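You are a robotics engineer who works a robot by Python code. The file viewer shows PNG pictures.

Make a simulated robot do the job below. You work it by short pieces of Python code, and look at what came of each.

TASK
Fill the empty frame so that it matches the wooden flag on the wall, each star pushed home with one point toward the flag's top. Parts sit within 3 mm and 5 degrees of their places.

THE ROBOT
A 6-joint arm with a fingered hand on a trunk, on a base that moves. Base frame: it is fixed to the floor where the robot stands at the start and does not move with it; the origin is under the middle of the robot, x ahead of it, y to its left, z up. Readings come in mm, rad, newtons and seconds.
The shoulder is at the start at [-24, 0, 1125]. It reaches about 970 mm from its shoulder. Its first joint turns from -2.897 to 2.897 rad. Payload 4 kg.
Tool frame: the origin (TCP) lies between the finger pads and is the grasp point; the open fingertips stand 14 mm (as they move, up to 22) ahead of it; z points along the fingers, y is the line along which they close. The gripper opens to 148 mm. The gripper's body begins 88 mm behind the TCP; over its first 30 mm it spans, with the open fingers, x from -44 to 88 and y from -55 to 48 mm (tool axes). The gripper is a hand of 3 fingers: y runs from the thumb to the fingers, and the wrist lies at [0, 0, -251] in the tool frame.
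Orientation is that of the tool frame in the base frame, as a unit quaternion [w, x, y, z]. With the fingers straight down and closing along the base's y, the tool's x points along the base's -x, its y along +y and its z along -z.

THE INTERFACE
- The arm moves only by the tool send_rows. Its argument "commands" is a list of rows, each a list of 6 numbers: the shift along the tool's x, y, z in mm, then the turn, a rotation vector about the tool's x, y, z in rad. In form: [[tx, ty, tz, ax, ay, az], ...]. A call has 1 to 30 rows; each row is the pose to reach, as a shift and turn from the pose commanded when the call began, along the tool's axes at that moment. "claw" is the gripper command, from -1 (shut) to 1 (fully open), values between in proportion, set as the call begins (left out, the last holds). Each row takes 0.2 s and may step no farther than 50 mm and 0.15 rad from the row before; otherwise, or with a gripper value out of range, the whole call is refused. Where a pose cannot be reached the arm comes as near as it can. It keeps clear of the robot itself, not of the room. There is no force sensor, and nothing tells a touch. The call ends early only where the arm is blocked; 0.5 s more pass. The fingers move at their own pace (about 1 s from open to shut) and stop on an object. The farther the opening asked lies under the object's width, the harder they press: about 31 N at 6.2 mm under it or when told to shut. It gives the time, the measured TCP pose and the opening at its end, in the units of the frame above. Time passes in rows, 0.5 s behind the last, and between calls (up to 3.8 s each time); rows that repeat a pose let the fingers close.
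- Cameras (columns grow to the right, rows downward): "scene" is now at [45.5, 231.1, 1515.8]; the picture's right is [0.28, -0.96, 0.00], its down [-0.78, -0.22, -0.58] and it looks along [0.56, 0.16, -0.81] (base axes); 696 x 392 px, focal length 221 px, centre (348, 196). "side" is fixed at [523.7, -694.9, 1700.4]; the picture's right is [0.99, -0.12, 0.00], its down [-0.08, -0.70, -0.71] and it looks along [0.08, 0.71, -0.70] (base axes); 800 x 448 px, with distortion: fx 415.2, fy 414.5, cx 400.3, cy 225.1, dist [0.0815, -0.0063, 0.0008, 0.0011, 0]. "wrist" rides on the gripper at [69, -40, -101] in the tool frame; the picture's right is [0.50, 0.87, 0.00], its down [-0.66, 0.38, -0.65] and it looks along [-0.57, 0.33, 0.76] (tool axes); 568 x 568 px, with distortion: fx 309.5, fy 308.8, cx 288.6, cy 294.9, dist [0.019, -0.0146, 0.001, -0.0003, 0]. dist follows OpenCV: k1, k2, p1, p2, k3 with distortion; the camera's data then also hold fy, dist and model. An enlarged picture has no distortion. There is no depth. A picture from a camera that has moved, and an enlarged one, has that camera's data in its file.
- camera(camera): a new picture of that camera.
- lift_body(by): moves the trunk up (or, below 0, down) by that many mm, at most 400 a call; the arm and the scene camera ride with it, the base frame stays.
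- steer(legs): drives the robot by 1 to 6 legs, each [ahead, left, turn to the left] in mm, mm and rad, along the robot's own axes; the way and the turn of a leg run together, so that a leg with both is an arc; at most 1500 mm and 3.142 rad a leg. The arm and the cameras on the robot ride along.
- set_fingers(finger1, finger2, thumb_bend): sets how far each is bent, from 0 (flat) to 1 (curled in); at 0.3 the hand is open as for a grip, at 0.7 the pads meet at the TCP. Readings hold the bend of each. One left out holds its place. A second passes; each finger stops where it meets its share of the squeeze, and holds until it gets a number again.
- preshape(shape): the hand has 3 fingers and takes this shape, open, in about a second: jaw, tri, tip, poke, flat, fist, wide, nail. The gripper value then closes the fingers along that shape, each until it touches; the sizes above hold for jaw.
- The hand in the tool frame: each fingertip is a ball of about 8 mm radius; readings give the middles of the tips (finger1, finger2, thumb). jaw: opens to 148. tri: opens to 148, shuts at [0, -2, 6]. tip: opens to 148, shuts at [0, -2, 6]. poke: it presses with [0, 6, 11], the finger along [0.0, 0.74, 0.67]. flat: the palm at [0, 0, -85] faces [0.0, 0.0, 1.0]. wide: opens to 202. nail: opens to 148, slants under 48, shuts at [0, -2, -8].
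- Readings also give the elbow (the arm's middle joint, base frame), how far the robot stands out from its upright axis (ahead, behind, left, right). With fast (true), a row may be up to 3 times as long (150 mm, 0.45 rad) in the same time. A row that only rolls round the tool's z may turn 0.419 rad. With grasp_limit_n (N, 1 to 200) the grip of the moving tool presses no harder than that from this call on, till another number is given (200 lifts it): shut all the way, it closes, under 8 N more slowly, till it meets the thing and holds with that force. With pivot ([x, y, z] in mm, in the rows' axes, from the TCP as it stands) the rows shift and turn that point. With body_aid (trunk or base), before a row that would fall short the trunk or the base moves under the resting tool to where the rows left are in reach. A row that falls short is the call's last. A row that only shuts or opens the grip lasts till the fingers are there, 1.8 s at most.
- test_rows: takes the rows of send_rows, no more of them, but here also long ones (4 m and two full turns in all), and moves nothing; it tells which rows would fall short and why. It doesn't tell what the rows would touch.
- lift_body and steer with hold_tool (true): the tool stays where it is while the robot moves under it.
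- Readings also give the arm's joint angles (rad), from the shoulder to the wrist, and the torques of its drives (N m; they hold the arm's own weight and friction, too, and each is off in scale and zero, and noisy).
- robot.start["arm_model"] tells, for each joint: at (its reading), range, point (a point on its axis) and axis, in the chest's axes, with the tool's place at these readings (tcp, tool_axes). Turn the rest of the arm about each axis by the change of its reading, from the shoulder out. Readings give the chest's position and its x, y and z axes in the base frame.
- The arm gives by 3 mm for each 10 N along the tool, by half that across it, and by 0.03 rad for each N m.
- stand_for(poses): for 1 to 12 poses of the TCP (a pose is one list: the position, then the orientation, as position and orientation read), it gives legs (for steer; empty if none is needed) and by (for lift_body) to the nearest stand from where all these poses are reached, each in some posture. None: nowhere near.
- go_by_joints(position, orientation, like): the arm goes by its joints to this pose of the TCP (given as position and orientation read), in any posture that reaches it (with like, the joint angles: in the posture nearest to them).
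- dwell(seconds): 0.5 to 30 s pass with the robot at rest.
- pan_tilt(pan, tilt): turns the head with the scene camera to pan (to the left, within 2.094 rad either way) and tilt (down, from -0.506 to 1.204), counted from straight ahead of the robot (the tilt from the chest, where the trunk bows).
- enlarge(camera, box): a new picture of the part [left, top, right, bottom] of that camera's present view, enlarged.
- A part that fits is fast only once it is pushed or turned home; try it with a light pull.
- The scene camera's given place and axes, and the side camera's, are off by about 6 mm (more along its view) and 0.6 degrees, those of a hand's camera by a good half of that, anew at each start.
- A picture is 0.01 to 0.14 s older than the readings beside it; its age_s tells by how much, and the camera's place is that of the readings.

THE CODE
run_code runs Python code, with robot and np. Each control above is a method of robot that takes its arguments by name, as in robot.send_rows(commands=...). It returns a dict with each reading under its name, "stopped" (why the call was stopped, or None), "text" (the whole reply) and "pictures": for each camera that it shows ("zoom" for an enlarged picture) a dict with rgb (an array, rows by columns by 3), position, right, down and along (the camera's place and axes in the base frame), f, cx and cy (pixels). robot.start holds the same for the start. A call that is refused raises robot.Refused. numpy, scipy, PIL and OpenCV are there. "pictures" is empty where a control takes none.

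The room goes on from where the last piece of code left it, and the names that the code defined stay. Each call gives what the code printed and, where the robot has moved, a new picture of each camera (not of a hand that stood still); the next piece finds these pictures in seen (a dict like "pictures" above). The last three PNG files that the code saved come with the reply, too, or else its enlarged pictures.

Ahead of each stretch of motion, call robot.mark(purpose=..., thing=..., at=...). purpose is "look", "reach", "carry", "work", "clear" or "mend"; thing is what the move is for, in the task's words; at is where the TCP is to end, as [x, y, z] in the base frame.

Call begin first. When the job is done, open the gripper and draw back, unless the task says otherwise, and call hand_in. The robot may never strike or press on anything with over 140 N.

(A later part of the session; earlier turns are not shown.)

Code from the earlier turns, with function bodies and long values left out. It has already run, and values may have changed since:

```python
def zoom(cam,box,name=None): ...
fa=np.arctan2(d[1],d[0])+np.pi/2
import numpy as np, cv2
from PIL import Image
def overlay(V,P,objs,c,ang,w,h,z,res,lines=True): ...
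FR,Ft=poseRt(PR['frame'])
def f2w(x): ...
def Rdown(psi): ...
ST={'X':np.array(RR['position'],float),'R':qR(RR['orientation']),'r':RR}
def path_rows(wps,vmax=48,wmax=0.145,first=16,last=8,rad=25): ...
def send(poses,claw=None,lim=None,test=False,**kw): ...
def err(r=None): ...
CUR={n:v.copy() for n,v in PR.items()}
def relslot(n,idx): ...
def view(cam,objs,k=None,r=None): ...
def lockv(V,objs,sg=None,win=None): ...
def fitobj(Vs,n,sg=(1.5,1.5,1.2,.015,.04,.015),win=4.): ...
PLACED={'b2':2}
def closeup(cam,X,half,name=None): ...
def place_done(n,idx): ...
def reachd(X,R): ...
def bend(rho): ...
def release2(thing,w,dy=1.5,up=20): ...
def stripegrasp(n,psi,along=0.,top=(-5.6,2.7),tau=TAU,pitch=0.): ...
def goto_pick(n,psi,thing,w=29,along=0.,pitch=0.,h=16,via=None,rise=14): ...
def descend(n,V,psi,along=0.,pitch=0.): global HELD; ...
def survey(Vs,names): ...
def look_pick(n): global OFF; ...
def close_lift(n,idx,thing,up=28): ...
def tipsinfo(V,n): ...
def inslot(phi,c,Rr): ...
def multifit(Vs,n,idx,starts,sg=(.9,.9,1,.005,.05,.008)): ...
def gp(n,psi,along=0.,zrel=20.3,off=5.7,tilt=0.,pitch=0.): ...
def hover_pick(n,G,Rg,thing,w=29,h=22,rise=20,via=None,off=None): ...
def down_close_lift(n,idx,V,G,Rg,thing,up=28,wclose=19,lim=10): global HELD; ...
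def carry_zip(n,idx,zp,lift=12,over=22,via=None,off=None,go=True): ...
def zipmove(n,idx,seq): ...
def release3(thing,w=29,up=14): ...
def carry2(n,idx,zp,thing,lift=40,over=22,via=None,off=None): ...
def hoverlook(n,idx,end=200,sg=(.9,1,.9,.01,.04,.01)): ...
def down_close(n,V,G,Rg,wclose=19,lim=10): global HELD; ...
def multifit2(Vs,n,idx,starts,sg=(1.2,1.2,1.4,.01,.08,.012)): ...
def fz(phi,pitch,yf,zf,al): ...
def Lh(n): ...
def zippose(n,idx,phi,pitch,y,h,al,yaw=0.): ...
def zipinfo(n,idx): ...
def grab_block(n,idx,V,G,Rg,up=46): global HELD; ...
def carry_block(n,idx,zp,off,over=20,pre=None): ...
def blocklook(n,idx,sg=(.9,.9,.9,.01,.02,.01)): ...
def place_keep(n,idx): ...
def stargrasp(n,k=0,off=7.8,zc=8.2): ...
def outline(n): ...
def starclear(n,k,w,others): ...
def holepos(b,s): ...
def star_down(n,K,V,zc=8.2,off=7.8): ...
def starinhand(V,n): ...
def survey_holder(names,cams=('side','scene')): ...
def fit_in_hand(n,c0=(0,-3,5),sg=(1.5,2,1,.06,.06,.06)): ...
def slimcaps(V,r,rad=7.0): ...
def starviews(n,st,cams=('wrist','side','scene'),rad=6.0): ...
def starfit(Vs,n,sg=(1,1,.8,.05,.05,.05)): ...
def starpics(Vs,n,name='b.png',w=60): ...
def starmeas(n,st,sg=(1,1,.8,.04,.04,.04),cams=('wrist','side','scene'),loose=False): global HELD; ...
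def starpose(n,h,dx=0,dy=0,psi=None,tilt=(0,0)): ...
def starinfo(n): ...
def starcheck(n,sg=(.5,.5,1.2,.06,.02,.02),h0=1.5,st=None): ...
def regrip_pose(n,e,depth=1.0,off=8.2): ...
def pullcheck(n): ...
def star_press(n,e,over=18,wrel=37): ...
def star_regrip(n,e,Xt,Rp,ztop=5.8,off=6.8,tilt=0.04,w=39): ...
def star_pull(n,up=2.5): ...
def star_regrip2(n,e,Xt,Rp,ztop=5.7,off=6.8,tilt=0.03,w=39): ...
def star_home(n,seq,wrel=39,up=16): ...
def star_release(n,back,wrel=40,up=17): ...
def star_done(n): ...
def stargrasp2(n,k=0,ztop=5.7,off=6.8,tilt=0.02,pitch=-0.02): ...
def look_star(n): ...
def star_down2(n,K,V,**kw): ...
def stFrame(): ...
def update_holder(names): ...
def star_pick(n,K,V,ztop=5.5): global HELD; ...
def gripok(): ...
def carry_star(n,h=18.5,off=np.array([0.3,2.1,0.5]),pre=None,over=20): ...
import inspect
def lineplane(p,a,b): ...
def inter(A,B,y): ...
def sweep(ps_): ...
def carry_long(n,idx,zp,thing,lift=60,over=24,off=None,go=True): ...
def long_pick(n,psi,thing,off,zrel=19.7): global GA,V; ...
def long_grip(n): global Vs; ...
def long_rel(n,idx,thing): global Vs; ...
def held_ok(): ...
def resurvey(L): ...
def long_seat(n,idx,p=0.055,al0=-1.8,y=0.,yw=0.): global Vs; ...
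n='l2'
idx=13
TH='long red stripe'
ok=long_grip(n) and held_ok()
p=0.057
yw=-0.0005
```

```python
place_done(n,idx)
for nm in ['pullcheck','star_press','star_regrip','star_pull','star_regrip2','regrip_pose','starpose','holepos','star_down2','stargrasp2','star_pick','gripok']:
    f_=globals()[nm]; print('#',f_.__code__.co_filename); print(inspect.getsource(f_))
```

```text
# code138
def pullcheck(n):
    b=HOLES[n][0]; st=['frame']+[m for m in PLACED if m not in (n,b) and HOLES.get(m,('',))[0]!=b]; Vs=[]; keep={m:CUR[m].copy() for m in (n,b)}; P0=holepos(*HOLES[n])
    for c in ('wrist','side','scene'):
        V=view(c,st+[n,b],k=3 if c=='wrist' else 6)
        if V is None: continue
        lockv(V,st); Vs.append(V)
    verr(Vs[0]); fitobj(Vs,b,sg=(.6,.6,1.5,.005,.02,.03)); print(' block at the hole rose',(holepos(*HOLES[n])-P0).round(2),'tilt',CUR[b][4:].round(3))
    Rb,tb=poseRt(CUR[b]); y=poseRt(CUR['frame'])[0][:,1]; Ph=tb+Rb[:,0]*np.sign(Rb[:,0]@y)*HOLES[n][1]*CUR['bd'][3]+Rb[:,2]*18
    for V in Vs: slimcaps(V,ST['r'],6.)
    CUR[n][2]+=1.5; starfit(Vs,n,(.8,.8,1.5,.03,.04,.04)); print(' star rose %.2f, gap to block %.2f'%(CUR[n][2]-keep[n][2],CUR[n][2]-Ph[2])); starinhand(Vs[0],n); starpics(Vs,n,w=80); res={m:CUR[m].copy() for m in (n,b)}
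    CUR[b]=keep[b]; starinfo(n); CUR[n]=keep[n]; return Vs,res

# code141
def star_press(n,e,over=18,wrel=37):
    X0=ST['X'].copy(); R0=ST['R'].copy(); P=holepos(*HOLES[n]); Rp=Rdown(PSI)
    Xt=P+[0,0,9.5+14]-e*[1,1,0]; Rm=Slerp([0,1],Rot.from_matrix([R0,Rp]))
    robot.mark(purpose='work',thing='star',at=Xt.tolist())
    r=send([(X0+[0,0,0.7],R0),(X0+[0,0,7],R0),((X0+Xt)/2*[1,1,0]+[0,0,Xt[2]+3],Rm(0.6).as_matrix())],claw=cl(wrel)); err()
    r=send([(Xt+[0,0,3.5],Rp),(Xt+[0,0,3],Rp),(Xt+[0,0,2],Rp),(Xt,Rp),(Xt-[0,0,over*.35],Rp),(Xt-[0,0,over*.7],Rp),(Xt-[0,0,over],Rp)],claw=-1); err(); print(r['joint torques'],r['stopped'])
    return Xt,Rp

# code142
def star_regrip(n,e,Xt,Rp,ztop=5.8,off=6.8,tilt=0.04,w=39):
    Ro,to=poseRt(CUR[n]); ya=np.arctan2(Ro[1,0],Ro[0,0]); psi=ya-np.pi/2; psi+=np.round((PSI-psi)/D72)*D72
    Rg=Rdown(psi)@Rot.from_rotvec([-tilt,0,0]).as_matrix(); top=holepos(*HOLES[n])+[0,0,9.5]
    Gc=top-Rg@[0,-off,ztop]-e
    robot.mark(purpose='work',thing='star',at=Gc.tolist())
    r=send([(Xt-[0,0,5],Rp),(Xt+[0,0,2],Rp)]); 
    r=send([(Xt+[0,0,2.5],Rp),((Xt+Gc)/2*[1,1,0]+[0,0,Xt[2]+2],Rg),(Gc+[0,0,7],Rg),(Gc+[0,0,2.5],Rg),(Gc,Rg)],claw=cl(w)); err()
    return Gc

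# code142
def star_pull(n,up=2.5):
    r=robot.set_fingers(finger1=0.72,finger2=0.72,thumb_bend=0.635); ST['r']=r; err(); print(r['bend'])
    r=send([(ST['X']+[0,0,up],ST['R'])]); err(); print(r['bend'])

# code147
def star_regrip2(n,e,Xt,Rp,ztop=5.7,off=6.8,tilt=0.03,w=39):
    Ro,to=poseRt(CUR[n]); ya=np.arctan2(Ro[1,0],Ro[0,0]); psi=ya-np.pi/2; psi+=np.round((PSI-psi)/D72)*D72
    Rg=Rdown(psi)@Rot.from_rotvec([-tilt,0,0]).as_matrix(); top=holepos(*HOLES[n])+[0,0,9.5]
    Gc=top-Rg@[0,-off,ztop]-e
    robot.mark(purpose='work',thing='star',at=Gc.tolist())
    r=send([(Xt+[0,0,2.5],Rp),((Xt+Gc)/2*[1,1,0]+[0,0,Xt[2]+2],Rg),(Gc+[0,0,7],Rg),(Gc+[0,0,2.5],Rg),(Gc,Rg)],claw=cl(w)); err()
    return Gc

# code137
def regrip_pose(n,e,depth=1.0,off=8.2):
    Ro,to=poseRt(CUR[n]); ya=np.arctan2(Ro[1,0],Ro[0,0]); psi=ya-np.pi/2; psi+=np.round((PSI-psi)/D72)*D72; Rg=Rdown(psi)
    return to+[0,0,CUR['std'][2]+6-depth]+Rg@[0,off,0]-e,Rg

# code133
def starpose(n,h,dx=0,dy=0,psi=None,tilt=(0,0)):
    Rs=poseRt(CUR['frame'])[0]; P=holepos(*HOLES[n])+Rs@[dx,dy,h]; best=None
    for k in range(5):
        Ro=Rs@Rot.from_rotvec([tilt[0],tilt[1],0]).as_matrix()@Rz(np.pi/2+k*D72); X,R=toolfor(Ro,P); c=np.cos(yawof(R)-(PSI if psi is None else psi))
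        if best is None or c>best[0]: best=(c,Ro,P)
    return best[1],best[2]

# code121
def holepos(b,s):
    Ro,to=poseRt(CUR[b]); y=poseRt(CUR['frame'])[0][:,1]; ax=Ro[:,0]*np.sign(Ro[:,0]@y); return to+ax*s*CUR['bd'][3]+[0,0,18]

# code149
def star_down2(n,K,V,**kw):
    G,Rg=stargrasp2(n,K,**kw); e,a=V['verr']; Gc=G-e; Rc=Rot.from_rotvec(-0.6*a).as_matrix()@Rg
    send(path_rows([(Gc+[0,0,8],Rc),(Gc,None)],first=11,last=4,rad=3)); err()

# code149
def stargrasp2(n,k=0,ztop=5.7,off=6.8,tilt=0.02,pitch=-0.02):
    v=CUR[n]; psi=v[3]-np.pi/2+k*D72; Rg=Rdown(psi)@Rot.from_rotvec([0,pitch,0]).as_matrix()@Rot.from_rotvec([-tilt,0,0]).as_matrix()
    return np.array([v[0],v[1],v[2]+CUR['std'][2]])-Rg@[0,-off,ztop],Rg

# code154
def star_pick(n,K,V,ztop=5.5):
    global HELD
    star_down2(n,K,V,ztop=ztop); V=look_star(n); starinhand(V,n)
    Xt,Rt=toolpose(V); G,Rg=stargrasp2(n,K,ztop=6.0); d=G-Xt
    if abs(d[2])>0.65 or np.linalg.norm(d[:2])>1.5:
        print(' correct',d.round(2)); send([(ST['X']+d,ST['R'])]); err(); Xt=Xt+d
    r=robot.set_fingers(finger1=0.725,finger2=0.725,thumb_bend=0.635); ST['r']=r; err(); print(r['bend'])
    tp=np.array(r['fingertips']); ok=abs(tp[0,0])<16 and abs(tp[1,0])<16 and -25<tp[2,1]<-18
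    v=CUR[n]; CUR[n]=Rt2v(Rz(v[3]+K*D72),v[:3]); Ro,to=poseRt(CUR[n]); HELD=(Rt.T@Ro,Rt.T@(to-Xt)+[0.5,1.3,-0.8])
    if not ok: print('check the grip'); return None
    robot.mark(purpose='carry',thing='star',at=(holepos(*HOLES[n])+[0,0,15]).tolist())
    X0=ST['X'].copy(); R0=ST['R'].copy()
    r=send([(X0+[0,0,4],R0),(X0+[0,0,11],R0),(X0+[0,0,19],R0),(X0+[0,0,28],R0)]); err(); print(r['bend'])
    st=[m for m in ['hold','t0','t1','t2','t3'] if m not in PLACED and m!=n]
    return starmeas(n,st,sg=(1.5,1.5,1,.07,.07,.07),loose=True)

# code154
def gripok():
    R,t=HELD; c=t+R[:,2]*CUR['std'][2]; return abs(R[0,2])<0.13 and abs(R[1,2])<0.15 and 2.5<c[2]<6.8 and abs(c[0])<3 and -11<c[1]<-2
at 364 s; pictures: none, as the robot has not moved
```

```python
X0=ST['X'].copy(); R0=ST['R'].copy(); X1=X0+FR@[0,-85,125]
ps_=path_rows([(X0+FR@[0,-6,35],R0),(X1,Rdown(-1.2985))],first=14,last=10,rad=20)
t=send(ps_,test=True).split('\n')[0]; print(len(ps_),t,round(reachd(X1,Rdown(-1.2985))))
if t.startswith('every'):
    robot.mark(purpose='clear',thing='flag',at=X1.tolist()); send(ps_,claw=1); err()
allp=stFrame(); Vs=[]
for c in ('wrist','side','scene'):
    V=view(c,allp,k=3 if c=='wrist' else 6)
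    if V is None: continue
    lockv(V,allp,**(dict(sg=[2.5,2.5,2.5,.004,.004,.004],win=5) if c=='wrist' else {})); Vs.append(V)
keep={m:CUR[m].copy() for m in PLACED}
for m in PLACED:
    if m[0]=='t': starfit(Vs,m,(.6,.6,.8,.06,.02,.02)); starinfo(m)
    else: fitobj(Vs,m,sg=(.8,.8,.8,.004,.03,.006)); relslot(m,PLACED[m])
FIN={m:CUR[m].copy() for m in PLACED}
ims=[overlay(V,CUR,[],CUR['frame'][:2],fa,460,300,Ft[2]+18,0.45,False) for V in Vs]
Image.fromarray(np.vstack(ims[1:])).save('b.png')
closeup('side',f2w([0,0,12]),56,'a.png');
```

```text
7 every row is in reach 445
t 366.3 pos [407.9, 300.8, 1021.1] err [-1.25  0.82  1.48] [ 2.4  3.2 -2.9] w 146.4 tips [[71.8, 40.2, 6.3], [-70.3, 40.4, 6.2], [-0.4, -80.9, 5.6]] chest 1129.3
 lock wrist 0.643 {'n': 527, 'med': 0.16} [ 0.11 -0.76 -0.68 -1.69 -0.17 -0.29]
 lock side 0.733 {'n': 1187, 'med': 0.198} [ 0.37 -0.03 -0.02  0.32  0.22 -0.78]
 lock scene 0.65 {'n': 1116, 'med': 0.248} [-0.94 -0.18  1.5  -0.63  0.5  -1.28]
 fit b2 0.627 0.145 [0, 27, 29] moved [-0.43  0.17 -0.25 -0.35 -4.79  0.78] sd [0.13 0.15 0.12 2.27 4.24 2.19]
 in slot axes: along,across,up [-0.11  0.66 -0.25] roll,pitch,yaw mrad [-4.8  0.8 -0.4]
 fit s0 0.571 0.257 [14, 51, 50] moved [ 0.17 -0.09 -0.26 -0.49 -0.    1.25] sd [ 0.25  0.16  0.12  1.32 16.69  1.35]
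 in slot axes: along,across,up [ 0.13 -0.03 -0.29] roll,pitch,yaw mrad [ 3.1 -1.2  0.5]
 fit s2 0.788 0.149 [23, 51, 47] moved [ 0.5   0.22 -0.13 -0.29 30.29 -1.44] sd [ 0.23  0.15  0.11  1.05 15.29  1.23]
 in slot axes: along,across,up [-0.08  0.54 -0.13] roll,pitch,yaw mrad [30.3 -1.4 -0.3]
 fit s1 0.591 0.258 [26, 51, 38] moved [-0.21 -0.13 -0.27  0.13  8.9  -2.  ] sd [ 0.24  0.19  0.13  1.35 16.12  1.4 ]
 in slot axes: along,across,up [ 0.06 -0.24 -0.27] roll,pitch,yaw mrad [ 8.9 -2.   0.1]
 fit s4 0.812 0.107 [30, 52, 37] moved [  0.4    0.44  -0.05  -1.72 -32.76   1.71] sd [ 0.22  0.15  0.11  1.02 15.    1.25]
 in slot axes: along,across,up [-0.31  0.5  -0.05] roll,pitch,yaw mrad [32.8 -1.7 -1.7]
 fit s3 0.586 0.228 [35, 51, 32] moved [-0.06 -0.05 -0.23  0.13 -6.8   1.32] sd [ 0.24  0.18  0.12  1.19 16.02  1.38]
 in slot axes: along,across,up [ 0.03 -0.07 -0.23] roll,pitch,yaw mrad [ 6.8 -1.3  0.1]
 fit s5 0.82 0.124 [40, 53, 23] moved [  0.46   0.58  -0.05  -1.67 -37.47   1.53] sd [ 0.21  0.16  0.11  0.95 14.93  1.28]
 in slot axes: along,across,up [-0.44  0.6  -0.05] roll,pitch,yaw mrad [37.5 -1.6 -1.7]
 fit s6 0.637 0.193 [44, 51, 17] moved [ 0.07  0.2  -0.18 -0.02  6.36 -1.6 ] sd [ 0.24  0.2   0.12  1.17 16.14  1.45]
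 in slot axes: along,across,up [-0.18  0.12 -0.18] roll,pitch,yaw mrad [ 6.4 -1.6 -0. ]
 fit b0 0.659 0.168 [1, 28, 30] moved [-0.13 -0.1  -0.1  -1.69  0.41  0.02] sd [0.14 0.14 0.12 2.25 4.16 1.95]
 in slot axes: along,across,up [-0.21  0.6  -0.1 ] roll,pitch,yaw mrad [0.4 0.  0.2]
 fit b1 0.654 0.121 [0, 28, 43] moved [  0.27  -0.08  -0.16  -1.29 -10.58   1.28] sd [0.12 0.11 0.13 1.79 4.66 2.22]
 in slot axes: along,across,up [ 0.19 -0.41 -0.16] roll,pitch,yaw mrad [-10.6   1.3  -3.1]
 fit t4 0.827 0.116 [0, 53, 57] sd [0.09 0.08 0.07 4.48 6.87 6.51]
 star base [-0.11 -0.3   0.48] lean [-0.011 -0.004] yaw -0.004  peg centre at 9 mm [-0.01 -0.27 -8.52]
 fit t3 0.812 0.148 [0, 49, 58] sd [0.09 0.09 0.08 4.95 7.22 6.78]
 star base [-0.09 -0.02  0.37] lean [-0.011 -0.004] yaw -0.003  peg centre at 9 mm [ 0.01  0.03 -8.63]
 fit t2 0.821 0.134 [0, 51, 59] sd [0.09 0.09 0.08 4.78 7.14 6.57]
 star base [-0.01 -0.23  0.45] lean [-0.007 -0.002] yaw 0.007  peg centre at 9 mm [ 0.05 -0.21 -8.55]
 fit t1 0.819 0.117 [0, 51, 58] sd [0.09 0.09 0.08 4.72 6.9  6.54]
 star base [ 0.41 -0.26  0.52] lean [-0.009 -0.004] yaw 0.026  peg centre at 9 mm [ 0.49 -0.22 -8.48]
 fit t0 0.796 0.154 [0, 52, 55] sd [0.1  0.1  0.08 5.24 7.27 6.83]
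 star base [ 0.25 -0.2   0.55] lean [-0.01  -0.002] yaw -0.004  peg centre at 9 mm [ 0.34 -0.19 -8.45]
 fit l0 0.805 0.102 [53, 81, 53] moved [  0.47   0.01   0.08  -0.77 -35.87   1.01] sd [ 0.21  0.11  0.11  0.52 14.61  0.67]
 in slot axes: along,across,up [0.12 0.45 0.08] roll,pitch,yaw mrad [35.9 -1.  -0.8]
 fit l5 0.615 0.113 [60, 58, 50] moved [-0.53 -0.96  0.78 -2.76 17.89 -2.79] sd [ 0.23  0.14  0.12  0.62 15.85  0.77]
 in slot axes: along,across,up [ 0.79 -0.77  0.78] roll,pitch,yaw mrad [17.9 -2.8 -2.8]
 fit l4 0.807 0.114 [67, 81, 59] moved [ 0.48  0.13  0.11 -0.01 45.66 -0.46] sd [ 0.21  0.11  0.11  0.48 14.88  0.68]
 in slot axes: along,across,up [0.   0.49 0.11] roll,pitch,yaw mrad [45.7 -0.5 -0. ]
 fit l1 0.649 0.14 [77, 72, 67] moved [ -0.14  -1.07   0.65  -1.95 -11.5    2.14] sd [ 0.23  0.14  0.12  0.58 15.69  0.77]
 in slot axes: along,across,up [ 0.99 -0.42  0.65] roll,pitch,yaw mrad [11.5 -2.1 -1.9]
 fit l3 0.803 0.103 [88, 69, 71] moved [ 0.55  0.35  0.59 -0.09 44.87  2.  ] sd [ 0.29  0.12  0.32  0.86 15.56  1.55]
 in slot axes: along,across,up [-0.19  0.62  0.59] roll,pitch,yaw mrad [44.9  2.  -0.1]
 fit l2 0.654 0.189 [83, 59, 72] moved [ -0.16   0.34   0.13   1.3  -15.26  -0.41] sd [ 0.23  0.14  0.23  0.54 15.92  1.24]
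 in slot axes: along,across,up [-0.37 -0.07  0.13] roll,pitch,yaw mrad [15.3  0.4  1.3]
at 366 s; pictures: scene, wrist, side, b.png, a.png
```

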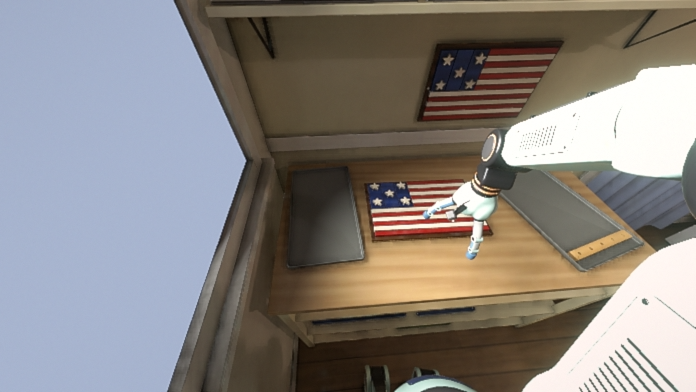

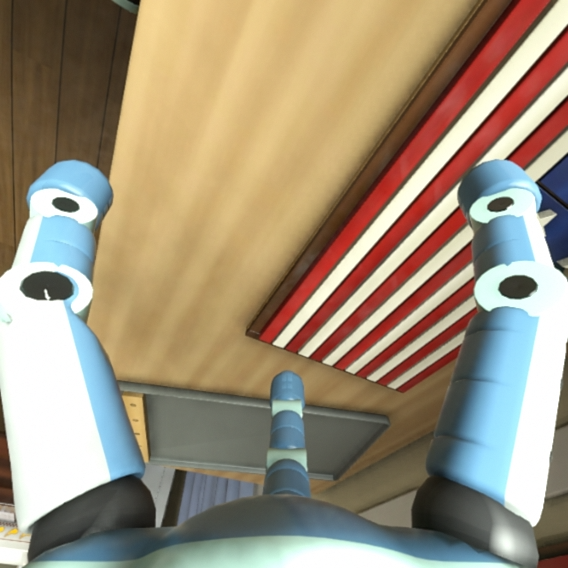

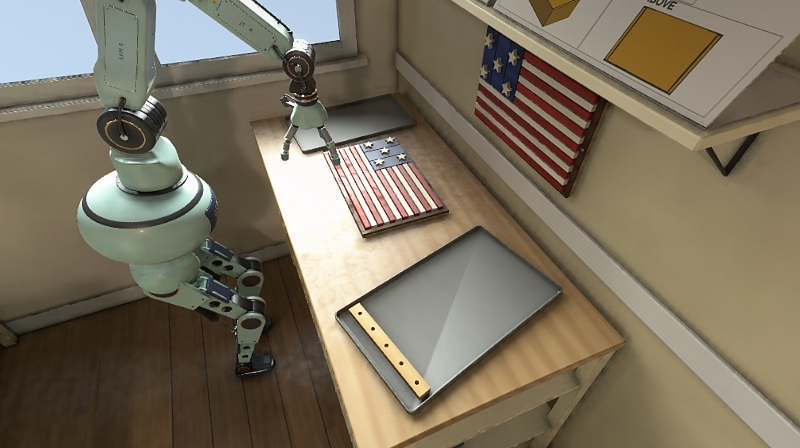

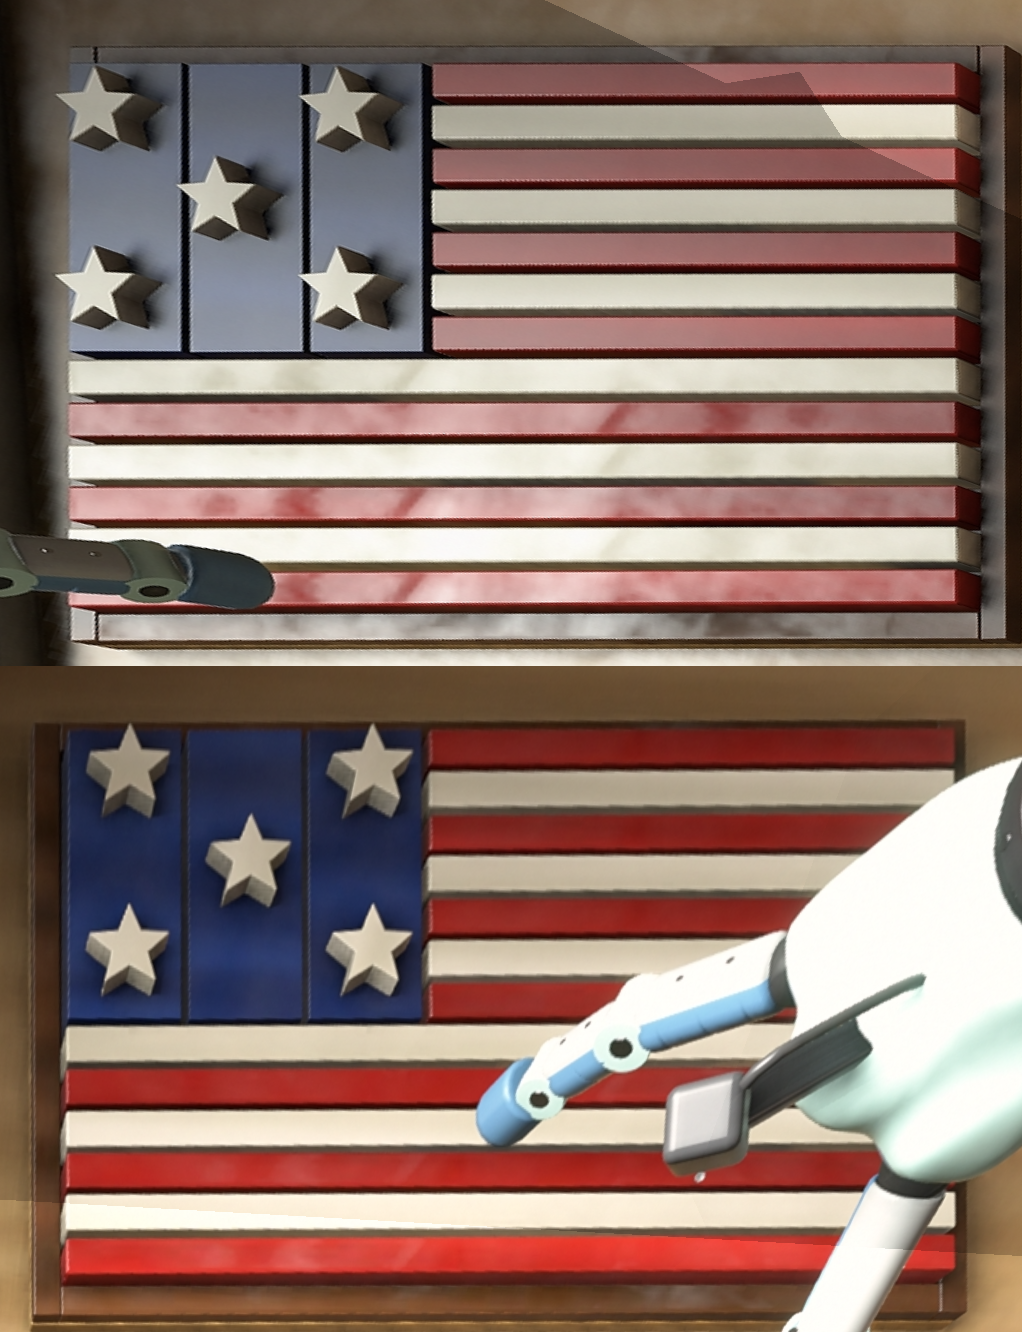

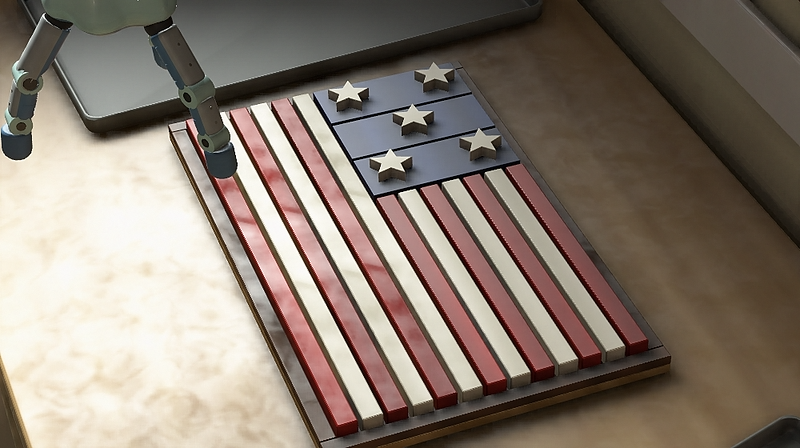

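```python
zoom('scene',[400,30,580,132],'a.png'); zoom('side',[440,15,620,205],'b.png'); closeup('side',f2w([-120,57,22]),22,'c.png');
```

```text
at 366 s; pictures: a.png, b.png, c.png
```

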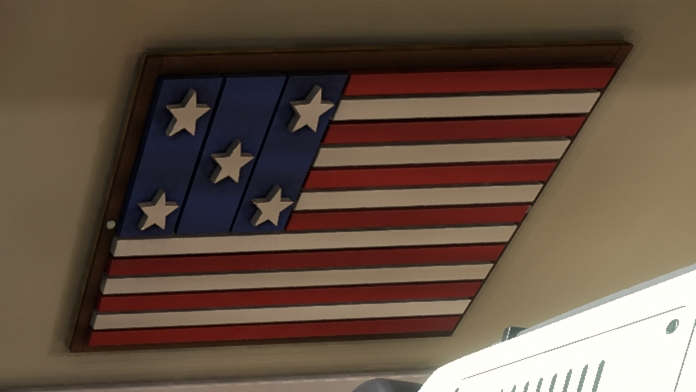

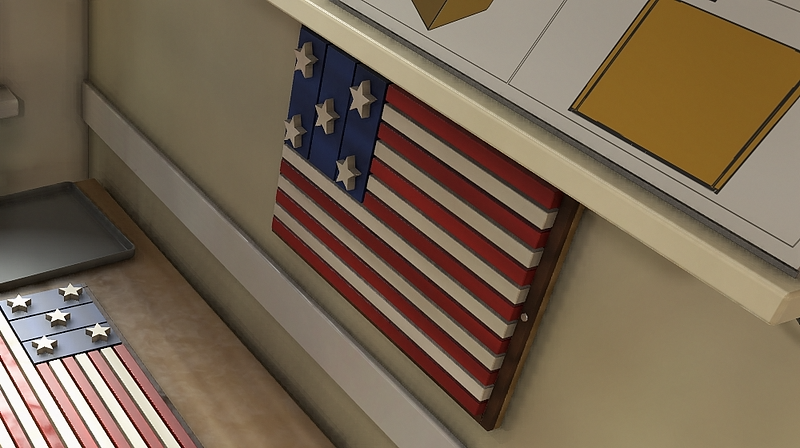

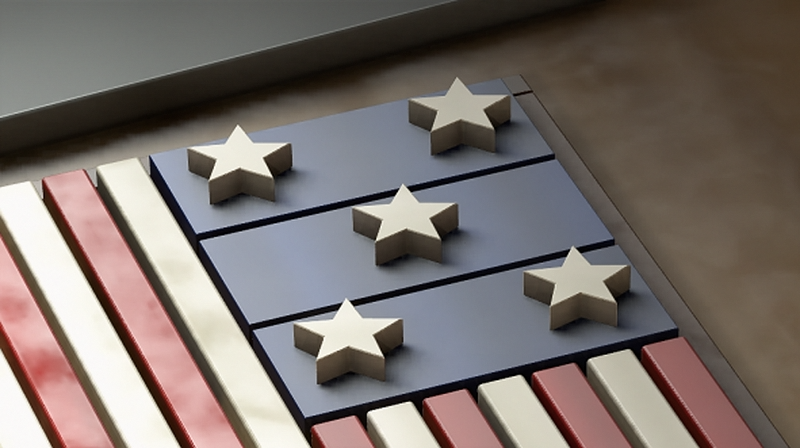

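Request:
hand_in()

```text
Handed in.
```

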